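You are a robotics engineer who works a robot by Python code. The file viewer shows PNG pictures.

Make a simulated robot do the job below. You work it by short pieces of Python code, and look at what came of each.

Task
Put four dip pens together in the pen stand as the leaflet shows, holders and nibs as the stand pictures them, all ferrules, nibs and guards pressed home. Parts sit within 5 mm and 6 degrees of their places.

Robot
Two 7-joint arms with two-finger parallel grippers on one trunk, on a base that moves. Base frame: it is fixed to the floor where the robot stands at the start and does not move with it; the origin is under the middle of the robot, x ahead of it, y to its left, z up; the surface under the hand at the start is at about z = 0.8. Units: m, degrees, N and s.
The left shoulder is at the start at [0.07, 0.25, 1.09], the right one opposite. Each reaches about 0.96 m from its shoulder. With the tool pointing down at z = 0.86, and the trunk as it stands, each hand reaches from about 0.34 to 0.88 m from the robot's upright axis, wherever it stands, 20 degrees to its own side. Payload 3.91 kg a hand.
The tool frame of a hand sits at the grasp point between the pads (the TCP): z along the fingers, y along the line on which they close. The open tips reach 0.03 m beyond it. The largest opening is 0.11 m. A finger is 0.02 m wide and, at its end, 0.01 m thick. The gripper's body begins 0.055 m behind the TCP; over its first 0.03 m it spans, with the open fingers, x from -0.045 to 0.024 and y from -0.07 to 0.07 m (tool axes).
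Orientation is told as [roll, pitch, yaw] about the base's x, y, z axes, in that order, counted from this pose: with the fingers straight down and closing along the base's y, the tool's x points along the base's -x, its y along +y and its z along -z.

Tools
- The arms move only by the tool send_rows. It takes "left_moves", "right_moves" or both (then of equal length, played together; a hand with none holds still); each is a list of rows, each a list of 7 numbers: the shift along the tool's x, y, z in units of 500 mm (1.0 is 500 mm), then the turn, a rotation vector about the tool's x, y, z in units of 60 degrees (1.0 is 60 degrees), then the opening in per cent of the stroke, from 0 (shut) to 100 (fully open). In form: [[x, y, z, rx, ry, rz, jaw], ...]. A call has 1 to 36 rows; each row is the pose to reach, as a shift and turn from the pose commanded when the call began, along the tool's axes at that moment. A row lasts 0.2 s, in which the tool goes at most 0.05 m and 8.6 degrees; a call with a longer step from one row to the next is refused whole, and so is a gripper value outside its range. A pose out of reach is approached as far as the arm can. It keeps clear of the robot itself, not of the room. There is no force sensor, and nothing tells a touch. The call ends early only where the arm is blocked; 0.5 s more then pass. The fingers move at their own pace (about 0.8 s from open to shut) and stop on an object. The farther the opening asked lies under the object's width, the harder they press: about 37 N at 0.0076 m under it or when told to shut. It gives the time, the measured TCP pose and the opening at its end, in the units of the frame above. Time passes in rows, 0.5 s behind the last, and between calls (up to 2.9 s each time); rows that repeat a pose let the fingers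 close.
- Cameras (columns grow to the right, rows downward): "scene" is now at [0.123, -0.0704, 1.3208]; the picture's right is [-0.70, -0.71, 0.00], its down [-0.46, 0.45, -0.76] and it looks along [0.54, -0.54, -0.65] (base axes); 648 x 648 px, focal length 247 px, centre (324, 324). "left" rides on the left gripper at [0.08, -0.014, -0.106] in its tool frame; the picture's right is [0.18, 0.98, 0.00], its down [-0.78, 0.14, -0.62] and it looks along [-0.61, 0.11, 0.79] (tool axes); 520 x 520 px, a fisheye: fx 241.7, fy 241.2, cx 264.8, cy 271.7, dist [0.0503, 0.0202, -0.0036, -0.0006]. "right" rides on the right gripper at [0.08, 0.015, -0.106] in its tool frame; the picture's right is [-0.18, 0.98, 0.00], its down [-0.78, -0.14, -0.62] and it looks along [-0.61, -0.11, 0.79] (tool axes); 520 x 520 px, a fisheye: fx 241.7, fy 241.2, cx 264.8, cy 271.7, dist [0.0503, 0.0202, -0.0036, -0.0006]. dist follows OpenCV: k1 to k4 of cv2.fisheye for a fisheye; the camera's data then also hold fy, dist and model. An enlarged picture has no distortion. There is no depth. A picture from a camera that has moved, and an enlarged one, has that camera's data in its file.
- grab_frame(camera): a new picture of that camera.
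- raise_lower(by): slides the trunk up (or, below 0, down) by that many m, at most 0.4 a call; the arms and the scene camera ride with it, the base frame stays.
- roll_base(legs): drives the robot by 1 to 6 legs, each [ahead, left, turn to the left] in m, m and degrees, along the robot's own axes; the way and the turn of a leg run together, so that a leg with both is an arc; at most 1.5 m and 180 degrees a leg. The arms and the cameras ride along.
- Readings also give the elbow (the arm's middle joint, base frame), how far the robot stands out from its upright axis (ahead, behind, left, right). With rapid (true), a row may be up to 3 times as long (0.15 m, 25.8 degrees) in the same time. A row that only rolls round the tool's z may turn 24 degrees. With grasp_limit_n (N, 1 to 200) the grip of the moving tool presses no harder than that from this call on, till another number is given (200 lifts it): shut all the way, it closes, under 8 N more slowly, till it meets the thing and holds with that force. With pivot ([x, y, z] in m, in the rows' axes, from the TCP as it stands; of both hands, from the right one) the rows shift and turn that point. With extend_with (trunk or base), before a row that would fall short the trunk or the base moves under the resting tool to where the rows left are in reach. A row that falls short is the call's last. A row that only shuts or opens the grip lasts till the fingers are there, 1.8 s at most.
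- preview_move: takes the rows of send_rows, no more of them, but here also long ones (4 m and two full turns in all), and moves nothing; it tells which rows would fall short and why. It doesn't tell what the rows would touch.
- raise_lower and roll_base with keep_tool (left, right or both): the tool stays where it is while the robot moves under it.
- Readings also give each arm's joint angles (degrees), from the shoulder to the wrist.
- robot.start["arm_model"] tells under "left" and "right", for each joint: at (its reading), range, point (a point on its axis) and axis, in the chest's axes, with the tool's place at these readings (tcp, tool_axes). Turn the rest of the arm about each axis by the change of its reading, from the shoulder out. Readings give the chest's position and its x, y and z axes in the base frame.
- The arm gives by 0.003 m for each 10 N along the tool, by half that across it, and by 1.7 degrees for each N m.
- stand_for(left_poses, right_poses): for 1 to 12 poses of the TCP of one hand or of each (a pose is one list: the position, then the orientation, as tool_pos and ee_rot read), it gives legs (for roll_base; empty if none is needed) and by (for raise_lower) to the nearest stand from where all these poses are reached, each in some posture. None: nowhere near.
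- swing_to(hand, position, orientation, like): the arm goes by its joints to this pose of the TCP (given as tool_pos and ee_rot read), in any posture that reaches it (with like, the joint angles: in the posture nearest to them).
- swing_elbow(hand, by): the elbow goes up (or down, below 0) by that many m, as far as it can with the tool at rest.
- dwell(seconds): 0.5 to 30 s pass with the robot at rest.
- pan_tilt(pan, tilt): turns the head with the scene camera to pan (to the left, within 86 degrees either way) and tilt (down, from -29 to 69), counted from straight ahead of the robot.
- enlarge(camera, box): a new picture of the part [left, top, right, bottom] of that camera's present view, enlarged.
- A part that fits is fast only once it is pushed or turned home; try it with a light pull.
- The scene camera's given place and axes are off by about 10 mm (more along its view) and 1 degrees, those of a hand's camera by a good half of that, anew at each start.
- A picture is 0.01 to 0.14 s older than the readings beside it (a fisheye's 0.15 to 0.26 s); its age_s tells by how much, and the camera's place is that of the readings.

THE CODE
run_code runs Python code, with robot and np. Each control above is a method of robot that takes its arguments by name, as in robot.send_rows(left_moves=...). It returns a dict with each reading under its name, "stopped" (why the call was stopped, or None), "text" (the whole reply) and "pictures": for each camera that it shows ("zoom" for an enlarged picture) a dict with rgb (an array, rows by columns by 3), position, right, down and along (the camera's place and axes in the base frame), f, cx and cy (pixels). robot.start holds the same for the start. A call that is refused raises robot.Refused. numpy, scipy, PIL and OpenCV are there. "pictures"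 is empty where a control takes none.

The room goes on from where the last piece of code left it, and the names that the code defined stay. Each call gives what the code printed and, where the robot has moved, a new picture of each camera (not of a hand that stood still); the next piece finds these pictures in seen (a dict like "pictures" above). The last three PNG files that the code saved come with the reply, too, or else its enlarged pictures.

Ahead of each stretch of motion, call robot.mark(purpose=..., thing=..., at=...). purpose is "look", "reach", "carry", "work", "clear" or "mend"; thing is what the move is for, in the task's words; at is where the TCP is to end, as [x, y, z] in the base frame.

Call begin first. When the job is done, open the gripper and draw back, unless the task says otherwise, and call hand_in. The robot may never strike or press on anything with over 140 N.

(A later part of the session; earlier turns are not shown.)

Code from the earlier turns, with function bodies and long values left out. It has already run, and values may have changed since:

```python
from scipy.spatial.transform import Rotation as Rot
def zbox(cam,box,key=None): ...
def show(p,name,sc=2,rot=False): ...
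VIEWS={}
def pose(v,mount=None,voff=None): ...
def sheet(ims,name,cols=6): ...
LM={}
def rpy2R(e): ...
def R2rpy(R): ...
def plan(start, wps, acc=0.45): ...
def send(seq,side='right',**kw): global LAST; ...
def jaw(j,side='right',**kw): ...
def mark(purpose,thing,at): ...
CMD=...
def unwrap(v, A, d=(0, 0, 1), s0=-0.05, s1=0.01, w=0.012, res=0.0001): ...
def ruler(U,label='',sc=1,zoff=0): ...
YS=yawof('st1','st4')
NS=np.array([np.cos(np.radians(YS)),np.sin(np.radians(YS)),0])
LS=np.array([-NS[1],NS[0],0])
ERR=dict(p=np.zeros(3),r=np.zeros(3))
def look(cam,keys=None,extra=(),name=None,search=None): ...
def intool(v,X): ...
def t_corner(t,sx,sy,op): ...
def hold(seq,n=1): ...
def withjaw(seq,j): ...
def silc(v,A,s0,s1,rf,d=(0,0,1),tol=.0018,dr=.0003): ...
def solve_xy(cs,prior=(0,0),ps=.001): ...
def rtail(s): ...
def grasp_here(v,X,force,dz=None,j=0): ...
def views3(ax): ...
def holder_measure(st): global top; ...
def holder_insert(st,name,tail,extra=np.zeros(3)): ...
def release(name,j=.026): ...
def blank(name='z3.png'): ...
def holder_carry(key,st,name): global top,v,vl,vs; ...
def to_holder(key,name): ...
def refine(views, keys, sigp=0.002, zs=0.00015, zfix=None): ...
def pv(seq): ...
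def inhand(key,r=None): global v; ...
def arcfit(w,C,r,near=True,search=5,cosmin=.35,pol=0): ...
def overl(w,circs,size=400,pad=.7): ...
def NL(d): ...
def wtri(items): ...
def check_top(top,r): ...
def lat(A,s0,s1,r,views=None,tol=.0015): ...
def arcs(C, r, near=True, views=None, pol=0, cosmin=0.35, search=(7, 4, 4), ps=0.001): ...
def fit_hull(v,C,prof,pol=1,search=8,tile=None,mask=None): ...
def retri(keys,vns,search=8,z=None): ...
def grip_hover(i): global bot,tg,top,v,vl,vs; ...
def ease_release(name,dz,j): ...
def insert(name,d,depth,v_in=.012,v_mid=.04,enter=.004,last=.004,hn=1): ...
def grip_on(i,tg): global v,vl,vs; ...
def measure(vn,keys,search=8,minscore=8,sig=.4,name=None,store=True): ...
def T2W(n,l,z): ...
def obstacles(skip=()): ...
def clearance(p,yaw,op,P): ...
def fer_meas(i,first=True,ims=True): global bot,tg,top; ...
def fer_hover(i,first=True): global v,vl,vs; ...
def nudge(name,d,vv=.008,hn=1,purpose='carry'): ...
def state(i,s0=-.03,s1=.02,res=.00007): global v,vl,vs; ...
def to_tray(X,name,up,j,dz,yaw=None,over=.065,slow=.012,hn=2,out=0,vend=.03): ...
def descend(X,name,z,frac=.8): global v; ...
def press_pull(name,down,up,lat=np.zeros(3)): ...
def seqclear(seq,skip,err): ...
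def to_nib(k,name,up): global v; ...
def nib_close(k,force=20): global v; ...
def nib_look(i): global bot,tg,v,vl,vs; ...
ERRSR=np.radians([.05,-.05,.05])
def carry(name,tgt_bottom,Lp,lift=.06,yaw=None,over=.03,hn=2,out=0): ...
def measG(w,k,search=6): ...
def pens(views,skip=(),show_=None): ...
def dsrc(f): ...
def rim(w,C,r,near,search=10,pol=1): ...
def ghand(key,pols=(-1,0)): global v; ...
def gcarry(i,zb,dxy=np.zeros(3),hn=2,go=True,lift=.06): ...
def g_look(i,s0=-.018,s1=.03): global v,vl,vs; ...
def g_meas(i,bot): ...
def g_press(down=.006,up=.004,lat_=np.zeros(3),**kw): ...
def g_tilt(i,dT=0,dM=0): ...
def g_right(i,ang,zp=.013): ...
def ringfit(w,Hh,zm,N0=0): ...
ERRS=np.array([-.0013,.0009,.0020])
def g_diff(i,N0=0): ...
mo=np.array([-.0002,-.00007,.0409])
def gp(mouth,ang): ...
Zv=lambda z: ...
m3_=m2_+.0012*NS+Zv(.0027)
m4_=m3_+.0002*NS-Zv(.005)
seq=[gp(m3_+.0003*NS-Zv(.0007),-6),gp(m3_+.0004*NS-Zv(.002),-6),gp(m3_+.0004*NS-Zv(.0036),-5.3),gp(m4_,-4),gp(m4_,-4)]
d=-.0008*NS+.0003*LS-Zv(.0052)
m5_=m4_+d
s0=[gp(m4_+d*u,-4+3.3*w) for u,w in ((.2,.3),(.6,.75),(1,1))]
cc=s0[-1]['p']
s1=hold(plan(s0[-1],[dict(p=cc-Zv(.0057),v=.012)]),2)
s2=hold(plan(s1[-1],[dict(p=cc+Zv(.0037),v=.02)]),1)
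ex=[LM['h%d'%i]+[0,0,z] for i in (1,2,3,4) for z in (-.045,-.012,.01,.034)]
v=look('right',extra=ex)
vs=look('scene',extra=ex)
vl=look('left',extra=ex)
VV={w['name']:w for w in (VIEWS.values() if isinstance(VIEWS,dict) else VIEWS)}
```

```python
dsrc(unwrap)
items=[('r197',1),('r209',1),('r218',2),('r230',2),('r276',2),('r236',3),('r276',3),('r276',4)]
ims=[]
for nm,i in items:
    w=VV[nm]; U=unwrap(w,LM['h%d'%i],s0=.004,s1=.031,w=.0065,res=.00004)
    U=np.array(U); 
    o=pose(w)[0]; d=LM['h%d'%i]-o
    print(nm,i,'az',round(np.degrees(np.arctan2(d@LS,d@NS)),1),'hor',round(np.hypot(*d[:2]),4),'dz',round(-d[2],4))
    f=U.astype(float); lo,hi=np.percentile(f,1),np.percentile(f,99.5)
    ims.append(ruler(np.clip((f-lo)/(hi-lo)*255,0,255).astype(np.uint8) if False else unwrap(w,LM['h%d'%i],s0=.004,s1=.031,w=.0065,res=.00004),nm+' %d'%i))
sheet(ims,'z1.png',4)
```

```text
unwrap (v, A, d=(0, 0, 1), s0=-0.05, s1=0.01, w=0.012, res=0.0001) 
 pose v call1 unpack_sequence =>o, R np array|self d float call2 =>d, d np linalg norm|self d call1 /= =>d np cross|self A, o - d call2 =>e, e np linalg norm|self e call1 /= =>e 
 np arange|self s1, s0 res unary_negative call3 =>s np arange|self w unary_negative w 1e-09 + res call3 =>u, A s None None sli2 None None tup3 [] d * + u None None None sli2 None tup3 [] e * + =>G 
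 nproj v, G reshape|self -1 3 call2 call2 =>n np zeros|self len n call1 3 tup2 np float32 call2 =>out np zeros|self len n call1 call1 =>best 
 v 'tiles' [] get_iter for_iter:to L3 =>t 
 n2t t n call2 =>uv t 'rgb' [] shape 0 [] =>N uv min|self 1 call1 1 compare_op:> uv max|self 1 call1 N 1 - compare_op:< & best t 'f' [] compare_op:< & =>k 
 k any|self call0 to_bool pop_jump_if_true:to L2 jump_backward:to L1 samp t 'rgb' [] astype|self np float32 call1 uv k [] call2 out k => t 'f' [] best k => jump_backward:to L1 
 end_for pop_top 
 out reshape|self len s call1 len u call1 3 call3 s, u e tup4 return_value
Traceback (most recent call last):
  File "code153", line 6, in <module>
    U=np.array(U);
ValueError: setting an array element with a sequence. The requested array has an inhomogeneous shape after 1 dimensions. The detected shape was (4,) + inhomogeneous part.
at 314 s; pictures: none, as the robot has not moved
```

```python
ims=[]
for nm,i in items:
    w=VV[nm]; U=unwrap(w,LM['h%d'%i],s0=.004,s1=.031,w=.0065,res=.00004)
    o=pose(w)[0]; d=LM['h%d'%i]-o
    print(nm,i,'az',round(np.degrees(np.arctan2(d@LS,d@NS)),1),'hor',round(np.hypot(*d[:2]),4),'dz',round(-d[2],4))
    f=U[0].astype(float); lo,hi=np.percentile(f[:,50:-50],.5),np.percentile(f[:,50:-50],99.8)
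    ims.append(ruler((np.clip((f-lo)/(hi-lo)*230+10,0,255).astype(np.float32),)+tuple(U[1:]),nm+' %d'%i))
sheet(ims,'z1.png',4)
```

```text
r197 1 az -8.9 hor 0.087 dz 0.1522
r209 1 az -10.8 hor 0.0828 dz 0.1414
r218 2 az -9.3 hor 0.0853 dz 0.1486
r230 2 az -7.8 hor 0.1002 dz 0.1235
r276 2 az 54.0 hor 0.151 dz 0.1238
r236 3 az -9.7 hor 0.089 dz 0.1367
r276 3 az 31.7 hor 0.1031 dz 0.1238
r276 4 az -9.1 hor 0.0895 dz 0.1238
at 314 s; pictures: z1.png
```

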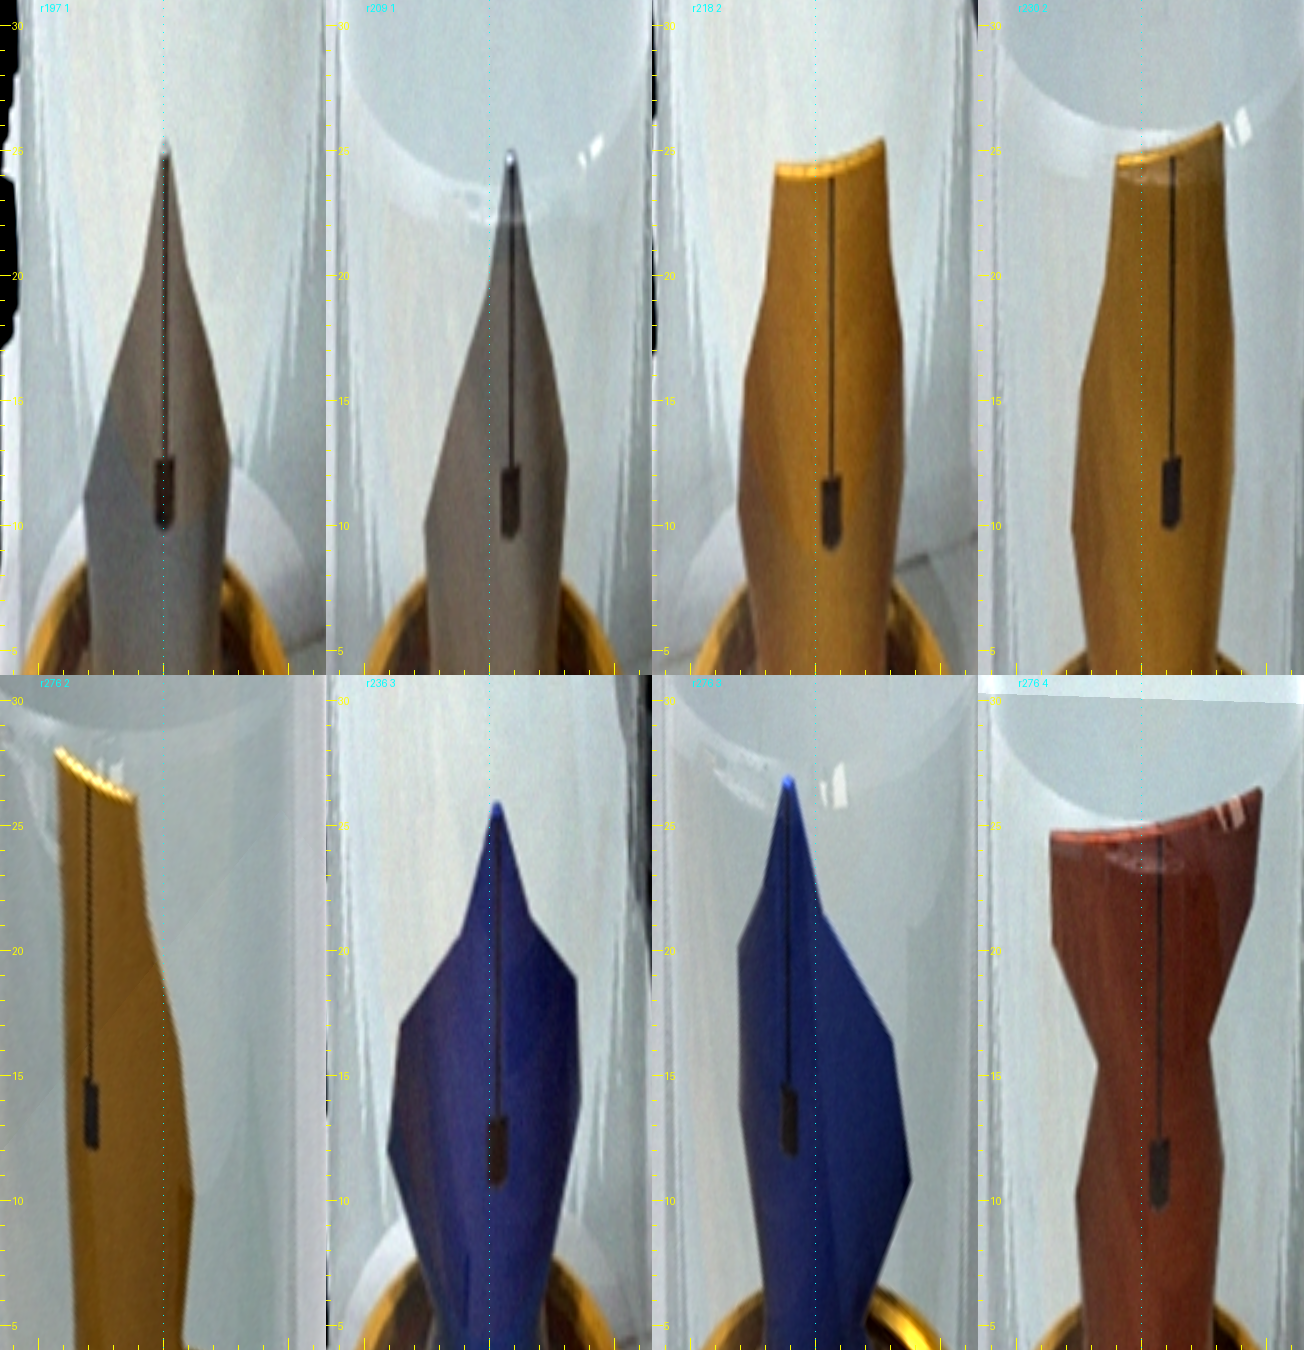

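```python
ERRS=np.array([-.0015,.0012,.0021])
def Ryaw(y): return Rot.from_rotvec(-ERRSR).as_matrix()@rpy2R([0,0,YS+y])
c=CMD['right']['p'].copy()
top2=np.r_[LM['G2'][:2],LM['h2'][2]+.0327]
tg=top2+Zv(.011); p=tg-ERRS
zc=top2[2]+.03+.024-ERRS[2]
wps=[dict(p=np.r_[c[:2],zc-.018],v=.1),dict(p=np.r_[c[:2],zc],v=.12,b=.016),dict(p=np.r_[p[:2],zc],R=Ryaw(10),j=.03,v=.16,b=.016),dict(p=np.r_[p[:2],zc-.02],v=.06),dict(p=p+Zv(.005),v=.05),dict(p=p,v=.02)]
seq=hold(plan(CMD['right'],wps),1)
for s in seq: print(NL(s['p']+ERRS-Zv(.03)-top2),round(R2rpy(s['R'])[2]-YS,1))
assert pv(seq)
mark('mend','green pen',tg); send(seq)
ERR['p']=ERRS.copy()
ex=[LM['h%d'%i]+[0,0,z] for i in (1,2) for z in (-.03,-.012,.01,.034)]
v=look('right',extra=ex); vs=look('scene',extra=ex); vl=look('left',extra=ex)
pens([vs,vl,v]); print(intool(v,top2)*1e3)
def nibviews(items):
    ims=[]
    for w,i in items:
        U=unwrap(w,LM['h%d'%i],s0=.004,s1=.031,w=.0065,res=.00004)
        o=pose(w)[0]; d=LM['h%d'%i]-o
        print(w['name'],i,'az',round(np.degrees(np.arctan2(d@LS,d@NS)),1),'hor',round(np.hypot(*d[:2]),4),'dz',round(-d[2],4))
        f=U[0].astype(float); lo,hi=np.percentile(f[:,50:-50],.5),np.percentile(f[:,50:-50],99.8)
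        ims.append(ruler((np.clip((f-lo)/(hi-lo)*230+10,0,255).astype(np.float32),)+tuple(U[1:]),w['name']+' %d'%i))
    sheet(ims,'z1.png',4)
nibviews([(v,1),(v,2)])
```

```text
[  -0.64 -136.08  -24.58] -0.1
[  -0.64 -136.08   -4.89] -0.1
[  -0.63 -135.01   15.2 ] -0.1
[  -0.55 -116.46   24.  ] 1.4
[ -0.4  -84.76  24.  ] 3.7
[ -0.25 -53.05  24.  ] 6.1
[ -0.1  -21.43  24.  ] 8.4
[-0.02 -4.14 20.14] 9.9
[-0.   -0.3  12.08] 9.9
[0.   0.   1.16] 9.9
[ 0.    0.   -8.75] 9.9
[  0.     0.   -15.48] 9.9
[  0.   0. -19.] 9.9
[  0.   0. -19.] 9.9
14 every row is in reach
t 317.2 cmd [ 0.8377 -0.4621  1.0034] [ -0.06   0.03 -17.68] | read-cmd mm [-0.8  2.2  1.4] [0.1 0.1 0.1] open 0.03 q [69.6, 50.4, -59.1, 65.5, 71.9, -97.7, 28.0] chest z 1.2392 
r279 n=4 rms 0.82 bad [] | tool [ 0.8347 -0.4609  1.0073] err mm [-2.92  1.23  3.84] deg [-0.22 -0.39  0.01] sd [0.71 0.61 0.26]
s280 n=12 rms 0.55 bad []
l281 n=6 rms 0.30 bad []
   G1 N,L,z [ -0.47  -0.03 106.99] sd [0.19 0.18 0.08] seen ['s280', 'l281', 'r279']
   G2 N,L,z [ -0.17  -0.18 107.  ] sd [0.18 0.19 0.08] seen ['s280', 'l281', 'r279']
   G3 N,L,z [ -0.18  -0.35 107.  ] sd [0.17 0.18 0.08] seen ['s280', 'l281', 'r279']
   G4 N,L,z [ -0.56  -0.22 107.  ] sd [0.18 0.19 0.08] seen ['s280', 'l281', 'r279']
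   cost 3.1
   err [-2.5464  0.9044  3.8013] [-0.1153 -0.2643  0.0149]
[-0.851   0.6197 12.7042]
r279 1 az 38.4 hor 0.112 dz 0.141
r279 2 az 1.1 hor 0.0881 dz 0.141
at 317 s; pictures: scene, right, z1.png
```

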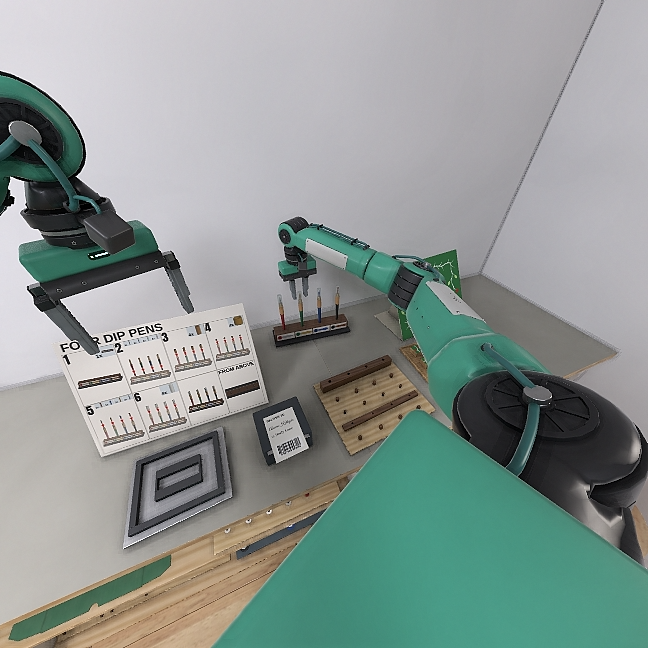

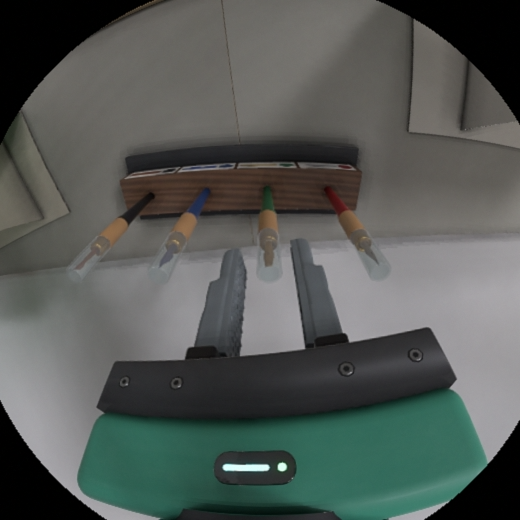

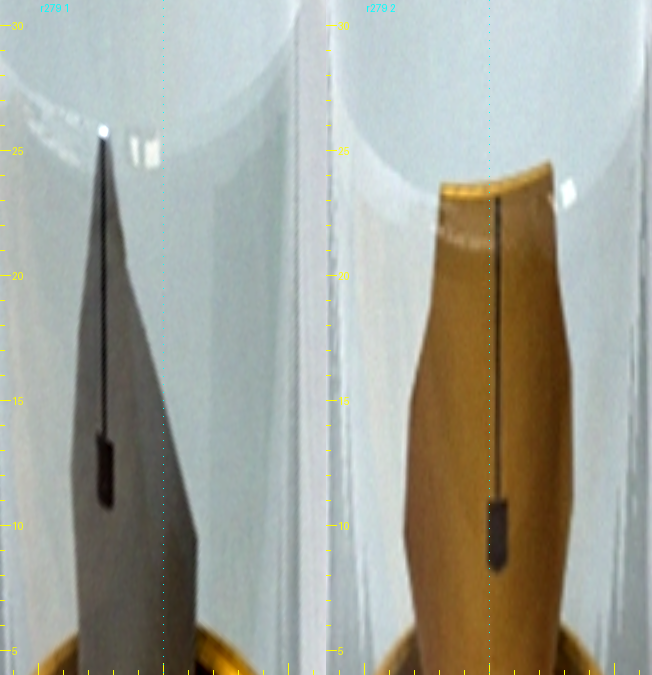

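```python
def turn_pen(i,y0,y1,topi):
    c=dict(CMD['right']); e=np.r_[(topi-v['pt'])[:2],0]*.7
    p=c['p']+e
    mark('mend',{1:'red pen',2:'green pen'}[i],p+ERRS)
    send([dict(p=p,R=c['R'],j=.022)])
    jaw(0,grasp_limit_n=14)
    us=(.2,.6,.9,1,1) if abs(y0-y1)>7 else (.3,.8,1,1)
    send([dict(p=p,R=Ryaw(y0+(y1-y0)*u),j=0.) for u in us])
    mark('clear',{1:'red pen',2:'green pen'}[i],p+ERRS)
    jaw(.028)
turn_pen(2,10,-.4,top2)
ERR['p']=ERRS.copy()
v=look('right',extra=ex); vs=look('scene',extra=ex); vl=look('left',extra=ex)
pens([vs,vl,v])
nibviews([(v,1),(v,2)])
```

```text
t 317.9 cmd [ 0.8384 -0.4619  1.0034] [ -0.06   0.03 -17.68] | read-cmd mm [0.5 2.2 2.4] [0.2 0.2 0.1] open 0.0218 q [69.7, 50.2, -59.1, 65.2, 71.9, -97.7, 27.9] chest z 1.2392 
t 319.4 cmd [ 0.8384 -0.4619  1.0034] [ -0.06   0.03 -17.68] | read-cmd mm [-0.3  2.4  1.1] [-0.1 -0.2  0.1] open 0.0146 q [69.5, 50.3, -59.1, 65.8, 71.6, -97.6, 28.2] chest z 1.2392 
t 321.4 cmd [ 0.8384 -0.4619  1.0034] [ -0.07   0.02 -28.08] | read-cmd mm [-0.2  0.8  2.4] [-0.2 -0.  -0. ] open 0.0146 q [70.2, 50.3, -60.0, 65.2, 72.1, -97.5, 38.6] chest z 1.2389 
t 322.2 cmd [ 0.8384 -0.4619  1.0034] [ -0.07   0.02 -28.08] | read-cmd mm [-0.1  0.8  2.6] [-0.   0.2 -0. ] open 0.0281 q [70.2, 50.2, -60.0, 65.0, 72.2, -97.6, 38.4] chest z 1.2389 
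r282 n=4 rms 0.30 bad [] | tool [ 0.8365 -0.4609  1.0057] err mm [-1.91  1.    2.28] deg [-0.18 -0.2  -0.03] sd [0.63 0.54 0.23]
s283 n=12 rms 0.41 bad []
l284 n=6 rms 0.28 bad []
   G1 N,L,z [ -0.44  -0.02 106.99] sd [0.19 0.18 0.08] seen ['s283', 'l284', 'r282']
   G2 N,L,z [  0.07  -0.32 107.  ] sd [0.18 0.19 0.08] seen ['s283', 'l284', 'r282']
   G3 N,L,z [ -0.19  -0.3  107.01] sd [0.17 0.18 0.08] seen ['s283', 'l284', 'r282']
   G4 N,L,z [ -0.67  -0.16 107.  ] sd [0.18 0.19 0.08] seen ['s283', 'l284', 'r282']
   cost 1.8
   err [-1.5781  1.1369  2.1966] [-0.2168 -0.1017 -0.0489]
r282 1 az 31.6 hor 0.0999 dz 0.1395
r282 2 az -10.3 hor 0.0867 dz 0.1395
at 322 s; pictures: scene, right, z1.png
```

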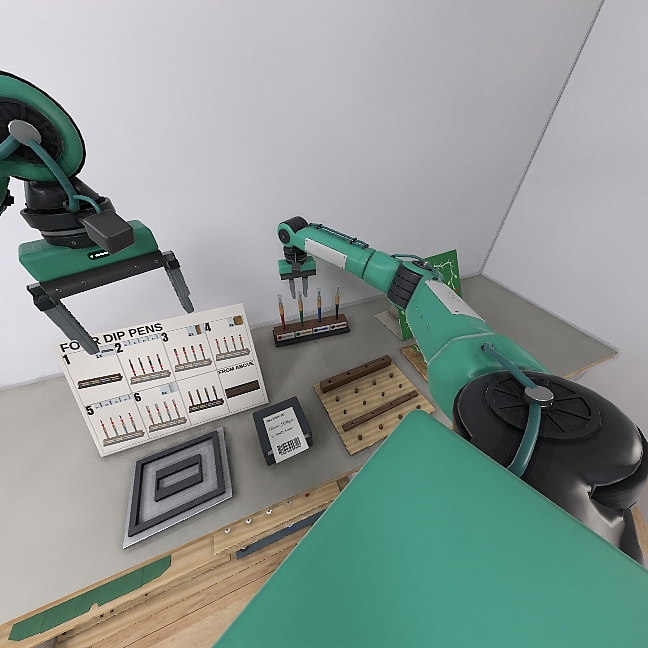

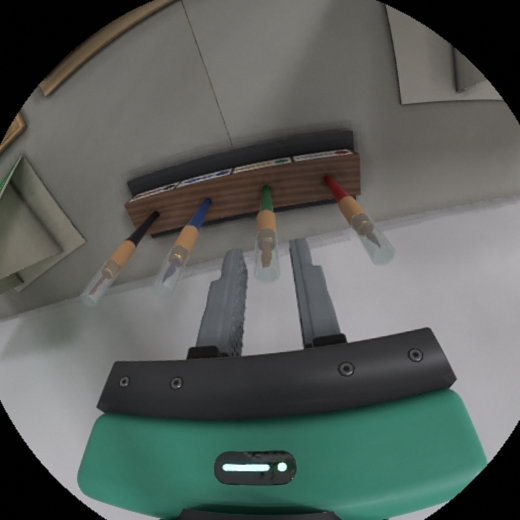

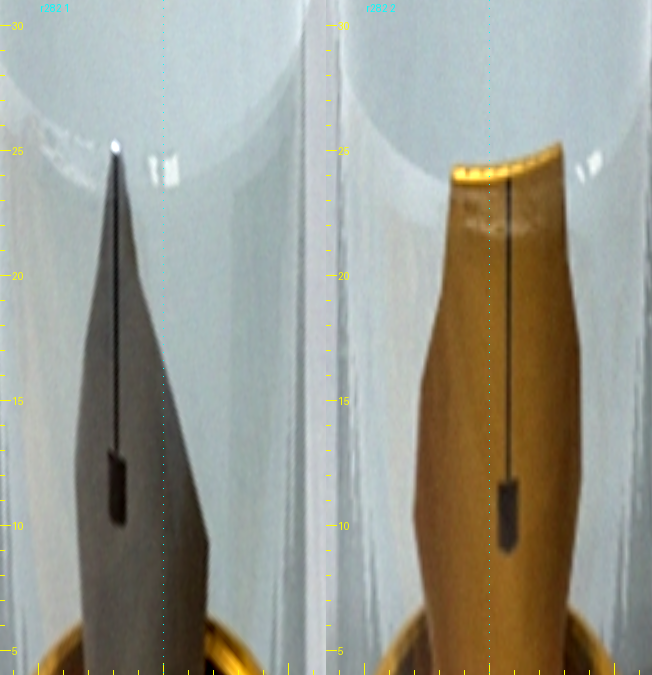

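```python
c=CMD['right']['p'].copy()
ERRS=np.array([-.0016,.0010,.0022])
top1=np.r_[LM['G1'][:2],LM['h1'][2]+.0325]
tg=top1+Zv(.011); p=tg-ERRS
zc=top1[2]+.03+.024-ERRS[2]
wps=[dict(p=np.r_[c[:2],zc-.018],v=.1),dict(p=np.r_[c[:2],zc],v=.12,b=.016),dict(p=np.r_[p[:2],zc],R=Ryaw(5.5),j=.028,v=.14,b=.016),dict(p=np.r_[p[:2],zc-.02],v=.06),dict(p=p+Zv(.005),v=.05),dict(p=p,v=.02)]
seq=hold(plan(CMD['right'],wps),2)
for s in seq: print(NL(s['p']+ERRS-Zv(.03)-top1),round(R2rpy(s['R'])[2]-YS,1))
assert pv(seq)
mark('mend','red pen',tg); send(seq)
ERR['p']=ERRS.copy()
v=look('right',extra=ex); vs=look('scene',extra=ex); vl=look('left',extra=ex)
pens([vs,vl,v]); print(intool(v,top1)*1e3)
nibviews([(v,1),(v,2)])
```

```text
[  0.75 -67.8  -10.98] -0.5
[  0.75 -67.8    7.25] -0.5
[  0.67 -60.47  22.33] 0.0
[  0.4  -36.23  24.  ] 2.3
[  0.13 -11.35  23.6 ] 4.5
[ 0.03 -2.39 17.97] 5.4
[ 0.   -0.02  9.23] 5.4
[ 0.    0.   -0.79] 5.4
[  0.     0.   -10.05] 5.4
[  0.     0.   -15.74] 5.4
[  0.   0. -19.] 5.4
[  0.   0. -19.] 5.4
[  0.   0. -19.] 5.4
13 every row is in reach
t 325.1 cmd [ 0.8692 -0.4015  1.0031] [ -0.07   0.03 -22.18] | read-cmd mm [0.2 1.2 1.6] [-0.   0.2 -0. ] open 0.0281 q [72.6, 43.4, -61.9, 62.0, 71.2, -97.8, 36.4] chest z 1.2377 
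r285 n=4 rms 0.76 bad [] | tool [ 0.8676 -0.4006  1.0055] err mm [-1.6   0.94  2.41] deg [-0.18 -0.13 -0.04] sd [0.63 0.5  0.36]
s286 n=11 rms 0.50 bad []
l287 n=6 rms 0.29 bad []
   G1 N,L,z [ -0.41   0.07 107.  ] sd [0.18 0.19 0.08] seen ['s286', 'l287', 'r285']
   G2 N,L,z [ -0.09  -0.28 107.  ] sd [0.17 0.2  0.08] seen ['s286', 'l287', 'r285']
   G3 N,L,z [ -0.24  -0.25 107.01] sd [0.17 0.2  0.08] seen ['s286', 'l287', 'r285']
   G4 N,L,z [ -0.72  -0.09 107.  ] sd [0.17 0.21 0.08] seen ['s286', 'l287', 'r285']
   cost 2.5
   err [-1.3684  0.7929  2.392 ] [-0.125  -0.0555 -0.0321]
[ 0.3066  0.1354 11.1913]
r285 1 az -4.2 hor 0.0866 dz 0.1396
r285 2 az -40.6 hor 0.114 dz 0.1396
at 325 s; pictures: scene, right, z1.png
```

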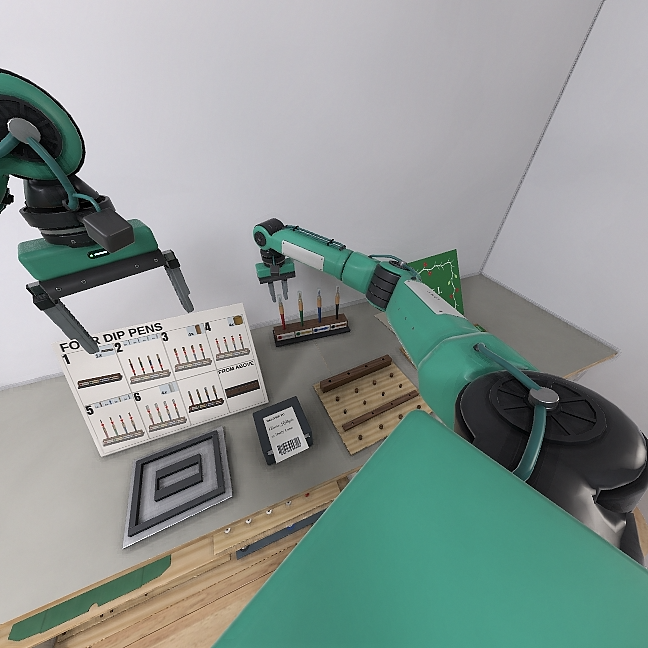

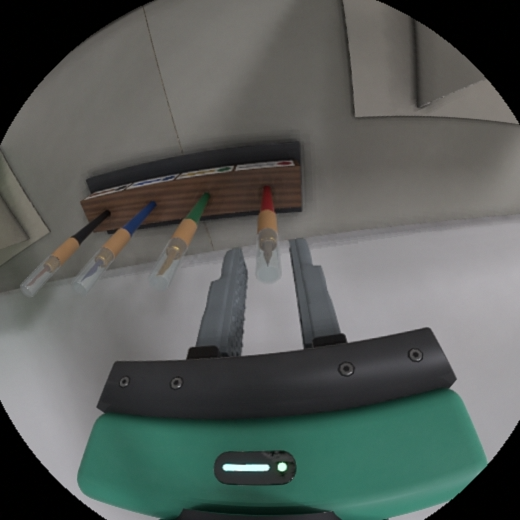

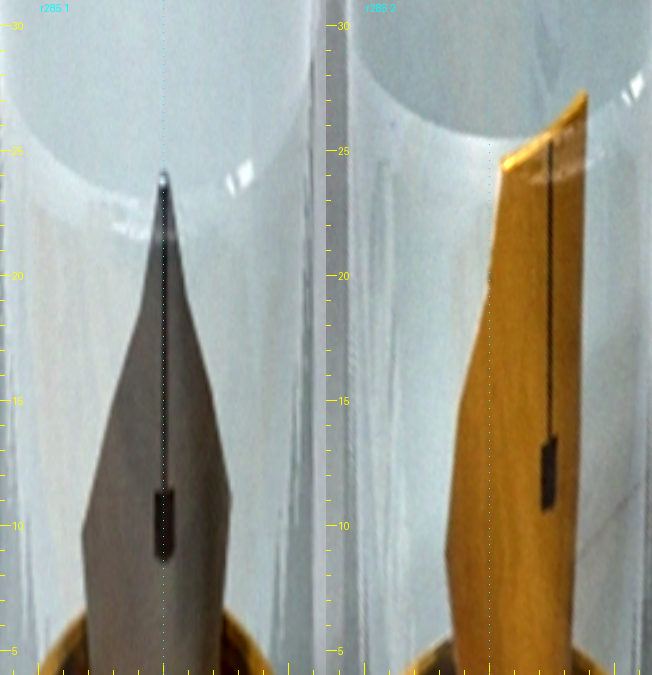

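```python
p=CMD['right']['p'].copy()
mark('mend','red pen',p+ERRS)
jaw(0,grasp_limit_n=14)
send([dict(p=p,R=Ryaw(5.5-5*u),j=0.) for u in (.3,.8,1)])
mark('clear','red pen',p+ERRS)
jaw(.03)
ERR['p']=ERRS.copy()
v=look('right',extra=ex); vs=look('scene',extra=ex); vl=look('left',extra=ex)
pens([vs,vl,v])
nibviews([(v,1),(v,2)])
```

```text
t 326.9 cmd [ 0.8692 -0.4015  1.0031] [ -0.07   0.03 -22.18] | read-cmd mm [-0.3  1.4  2. ] [-0.  -0.   0.1] open 0.0144 q [72.5, 43.5, -61.8, 62.4, 71.0, -97.7, 36.6] chest z 1.2376 
t 329.0 cmd [ 0.8692 -0.4015  1.0031] [ -0.07   0.02 -27.18] | read-cmd mm [0.2 1.4 1.7] [-0.1 -0.1 -0. ] open 0.0144 q [72.2, 43.3, -61.2, 62.3, 70.4, -97.9, 41.5] chest z 1.2376 
t 329.5 cmd [ 0.8692 -0.4015  1.0031] [ -0.07   0.02 -27.18] | read-cmd mm [0.1 1.6 2. ] [-0.   0.1 -0. ] open 0.0304 q [72.2, 43.2, -61.1, 62.2, 70.6, -98.1, 41.5] chest z 1.2377 
r288 n=4 rms 0.14 bad [] | tool [ 0.868  -0.4008  1.0057] err mm [-1.19  0.67  2.6 ] deg [-0.18 -0.1  -0.02] sd [0.63 0.48 0.36]
s289 n=11 rms 0.36 bad []
l290 n=6 rms 0.17 bad []
   G1 N,L,z [ -0.4    0.03 107.  ] sd [0.18 0.19 0.08] seen ['s289', 'l290', 'r288']
   G2 N,L,z [ -0.07  -0.24 107.  ] sd [0.17 0.2  0.08] seen ['s289', 'l290', 'r288']
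   G3 N,L,z [ -0.22  -0.22 107.  ] sd [0.17 0.2  0.08] seen ['s289', 'l290', 'r288']
   G4 N,L,z [ -0.6   -0.06 106.99] sd [0.17 0.2  0.08] seen ['s289', 'l290', 'r288']
   cost 1.2
   err [-1.2359  0.8527  2.5353] [-0.2402 -0.1239 -0.0328]
r288 1 az -9.3 hor 0.0868 dz 0.1395
r288 2 az -43.6 hor 0.1187 dz 0.1395
at 330 s; pictures: scene, right, z1.png
```

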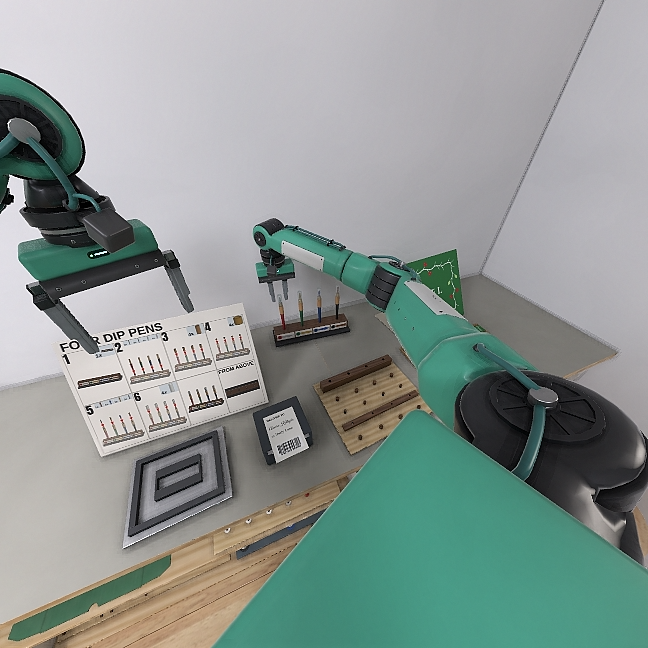

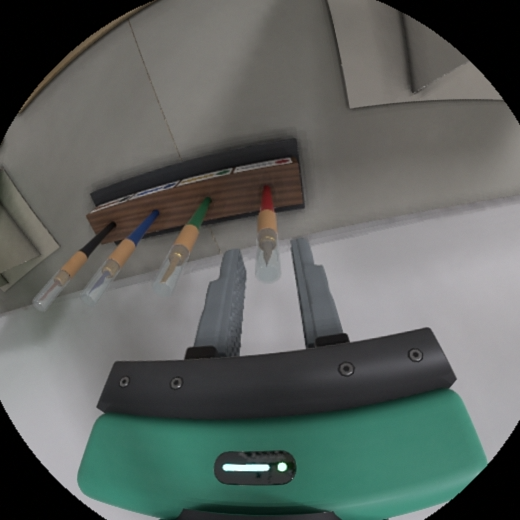

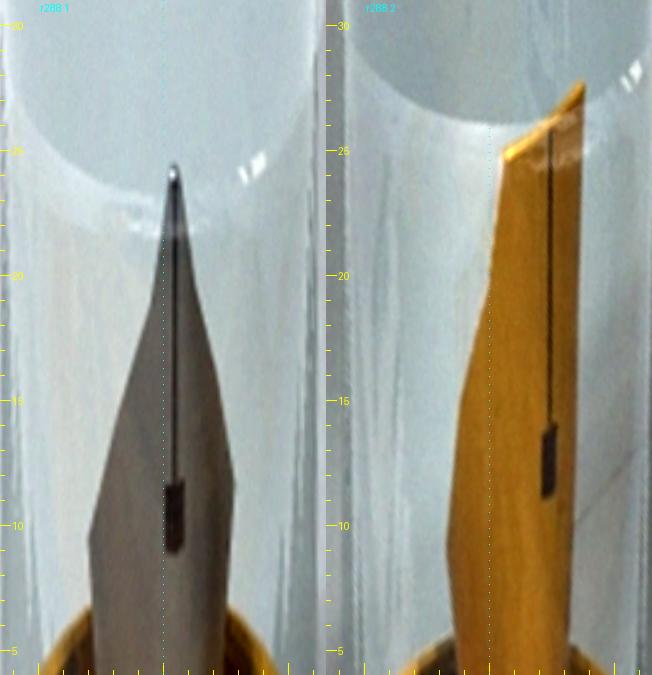

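```python
c=CMD['right']['p'].copy()
pe=c+Zv(.10)-.17*NS-.06*LS
wps=[dict(p=c+Zv(.03),v=.1),dict(p=c+Zv(.06),v=.15,b=.02),dict(p=pe,j=.11,v=.18)]
seq=hold(plan(CMD['right'],wps),1)
for s in seq: print(NL(s['p']+ERRS-Zv(.03)-top1),round(float(s['j']),3))
assert pv(seq)
mark('clear','dip pens',pe+ERRS); send(seq)
ERR['p']=ERRS.copy()
a=zbox('scene',[262,272,362,372]); show(a,'z1.png',1.5)
b=zbox('scene',[50,290,280,480]); show(b,'z2.png',1.7)
ex=[LM['h%d'%i]+[0,0,z] for i in (1,2,3,4) for z in (-.12,-.08,-.045,-.012,.01,.034)]
vs=look('scene',extra=ex); vl=look('left',extra=ex)
sheet([ruler(unwrap(w,LM['h%d'%i],s0=-.145,s1=.042,w=.017,res=.0002),w['name']+' %d'%i) for w in (vs,vl) for i in (1,2,3,4)],'z3.png',8)
```

```text
[  0.     0.   -11.21] 0.03
[0.   0.   7.11] 0.03
[-1.   -0.35 29.46] 0.03
[-18.1   -6.39  45.26] 0.039
[-48.94 -17.27  52.52] 0.053
[-79.78 -28.16  59.77] 0.068
[-110.62  -39.04   67.03] 0.082
[-141.3   -49.87   74.25] 0.096
[-162.83  -57.47   79.31] 0.107
[-170.  -60.   81.] 0.11
[-170.  -60.   81.] 0.11
11 every row is in reach
t 332.1 cmd [ 0.6907 -0.3758  1.1031] [ -0.07   0.02 -27.18] | read-cmd mm [0.7 4.6 2.1] [ 0.2 -0.1 -0. ] open 0.1102 q [71.9, 65.2, -57.9, 104.5, 86.2, -106.6, 63.7] chest z 1.2396 
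s291 n=12 rms 0.47 bad []
l292 n=6 rms 0.41 bad []
at 332 s; pictures: scene, right, z1.png, z2.png, z3.png
```

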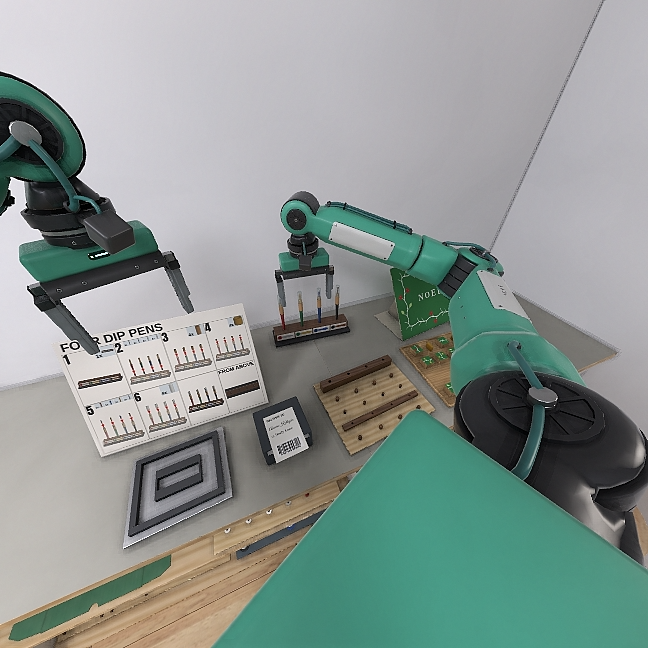

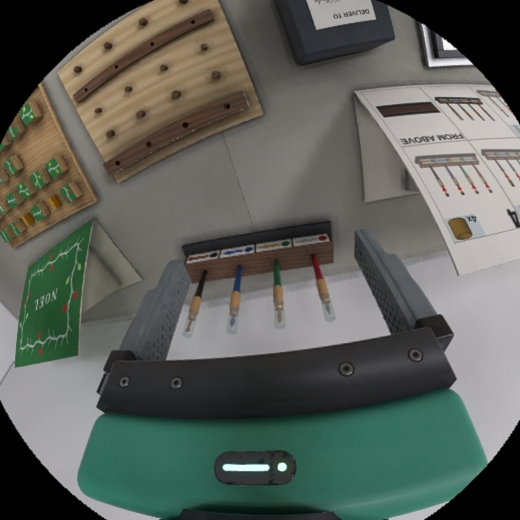

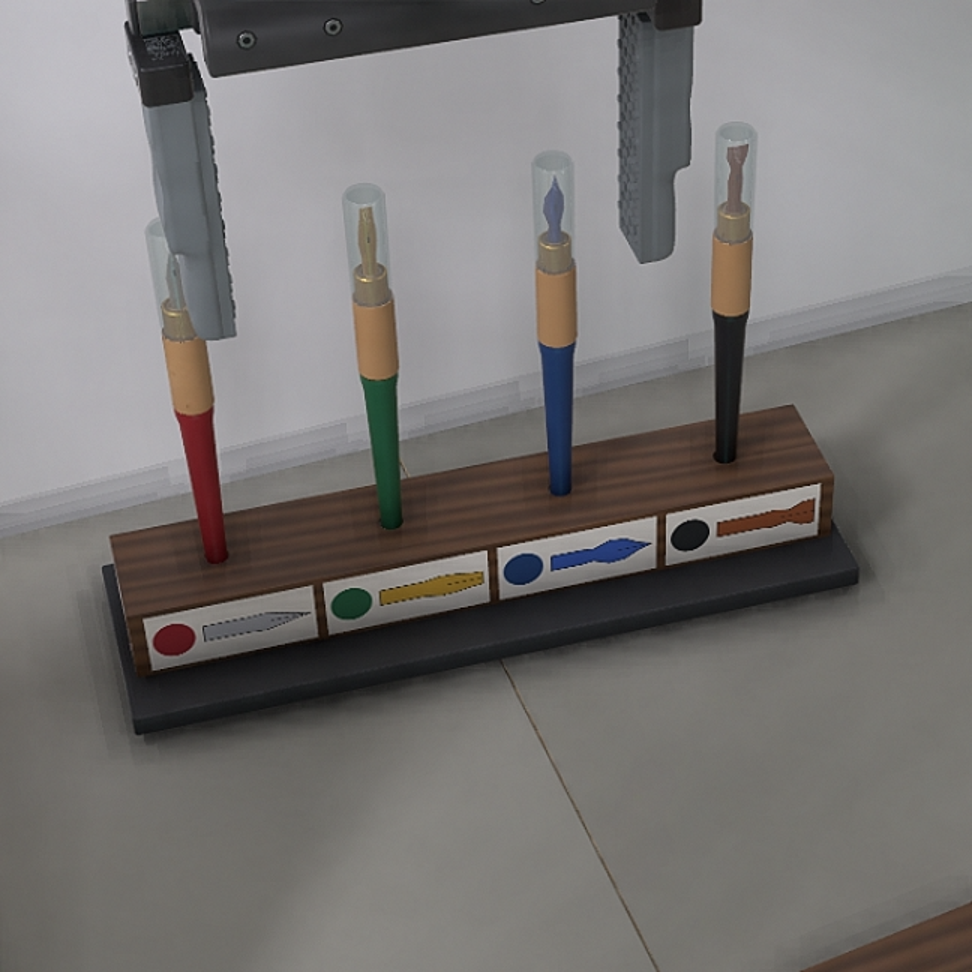

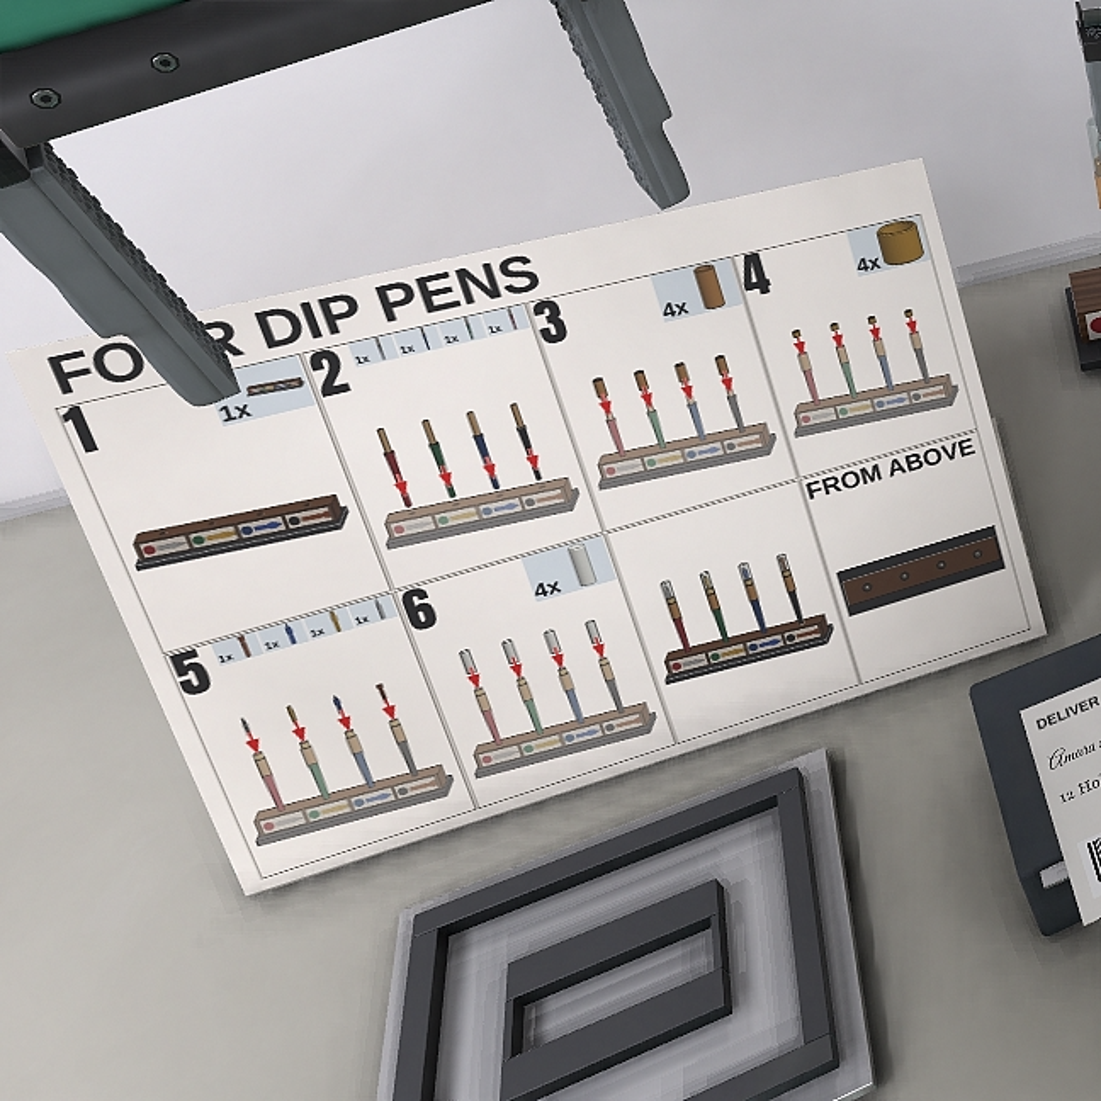

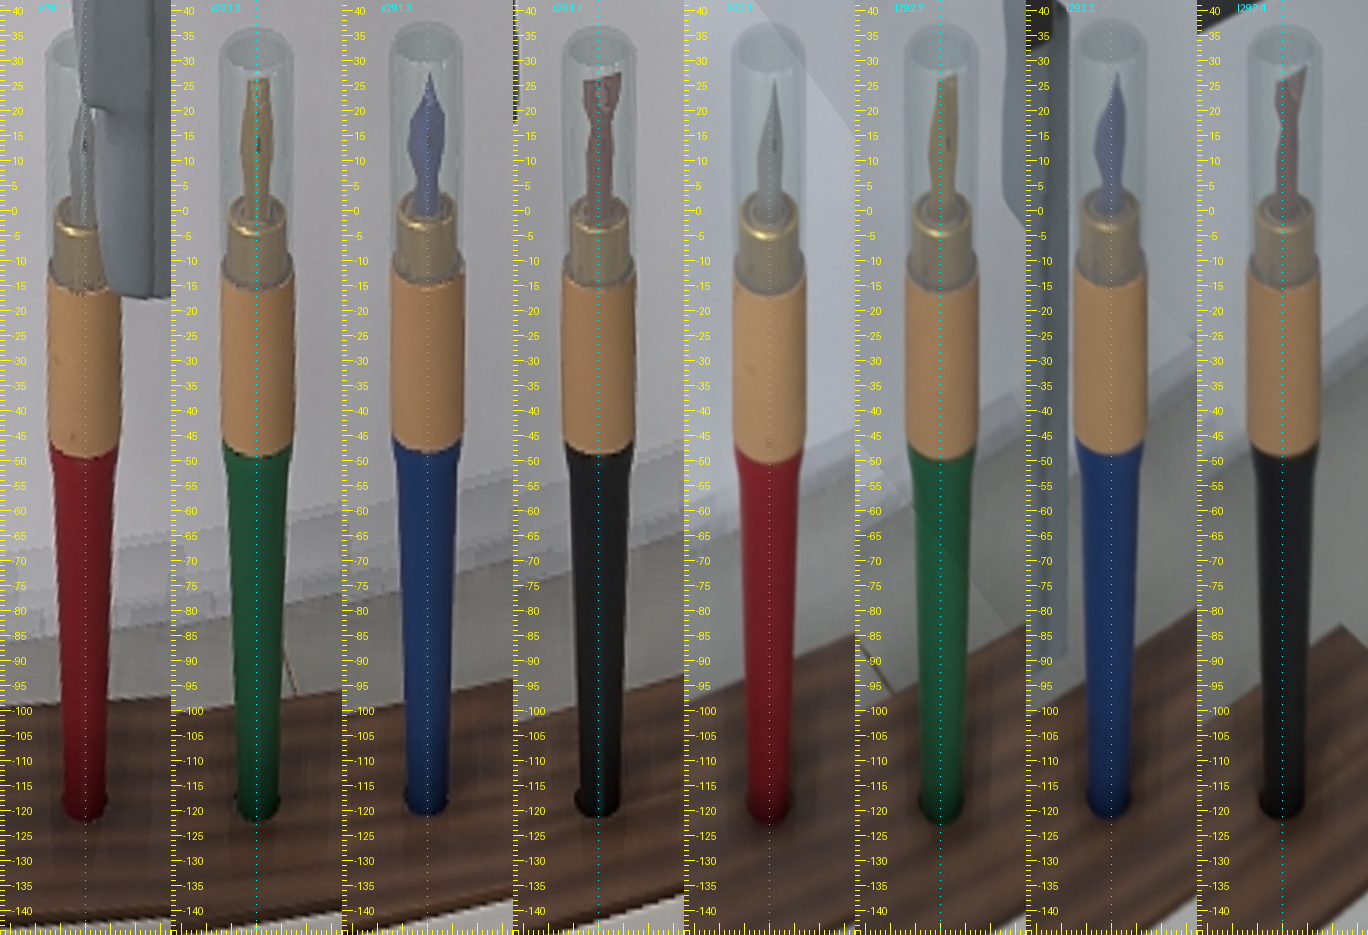

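Request:
hand_in()

```text
Handed in.
```

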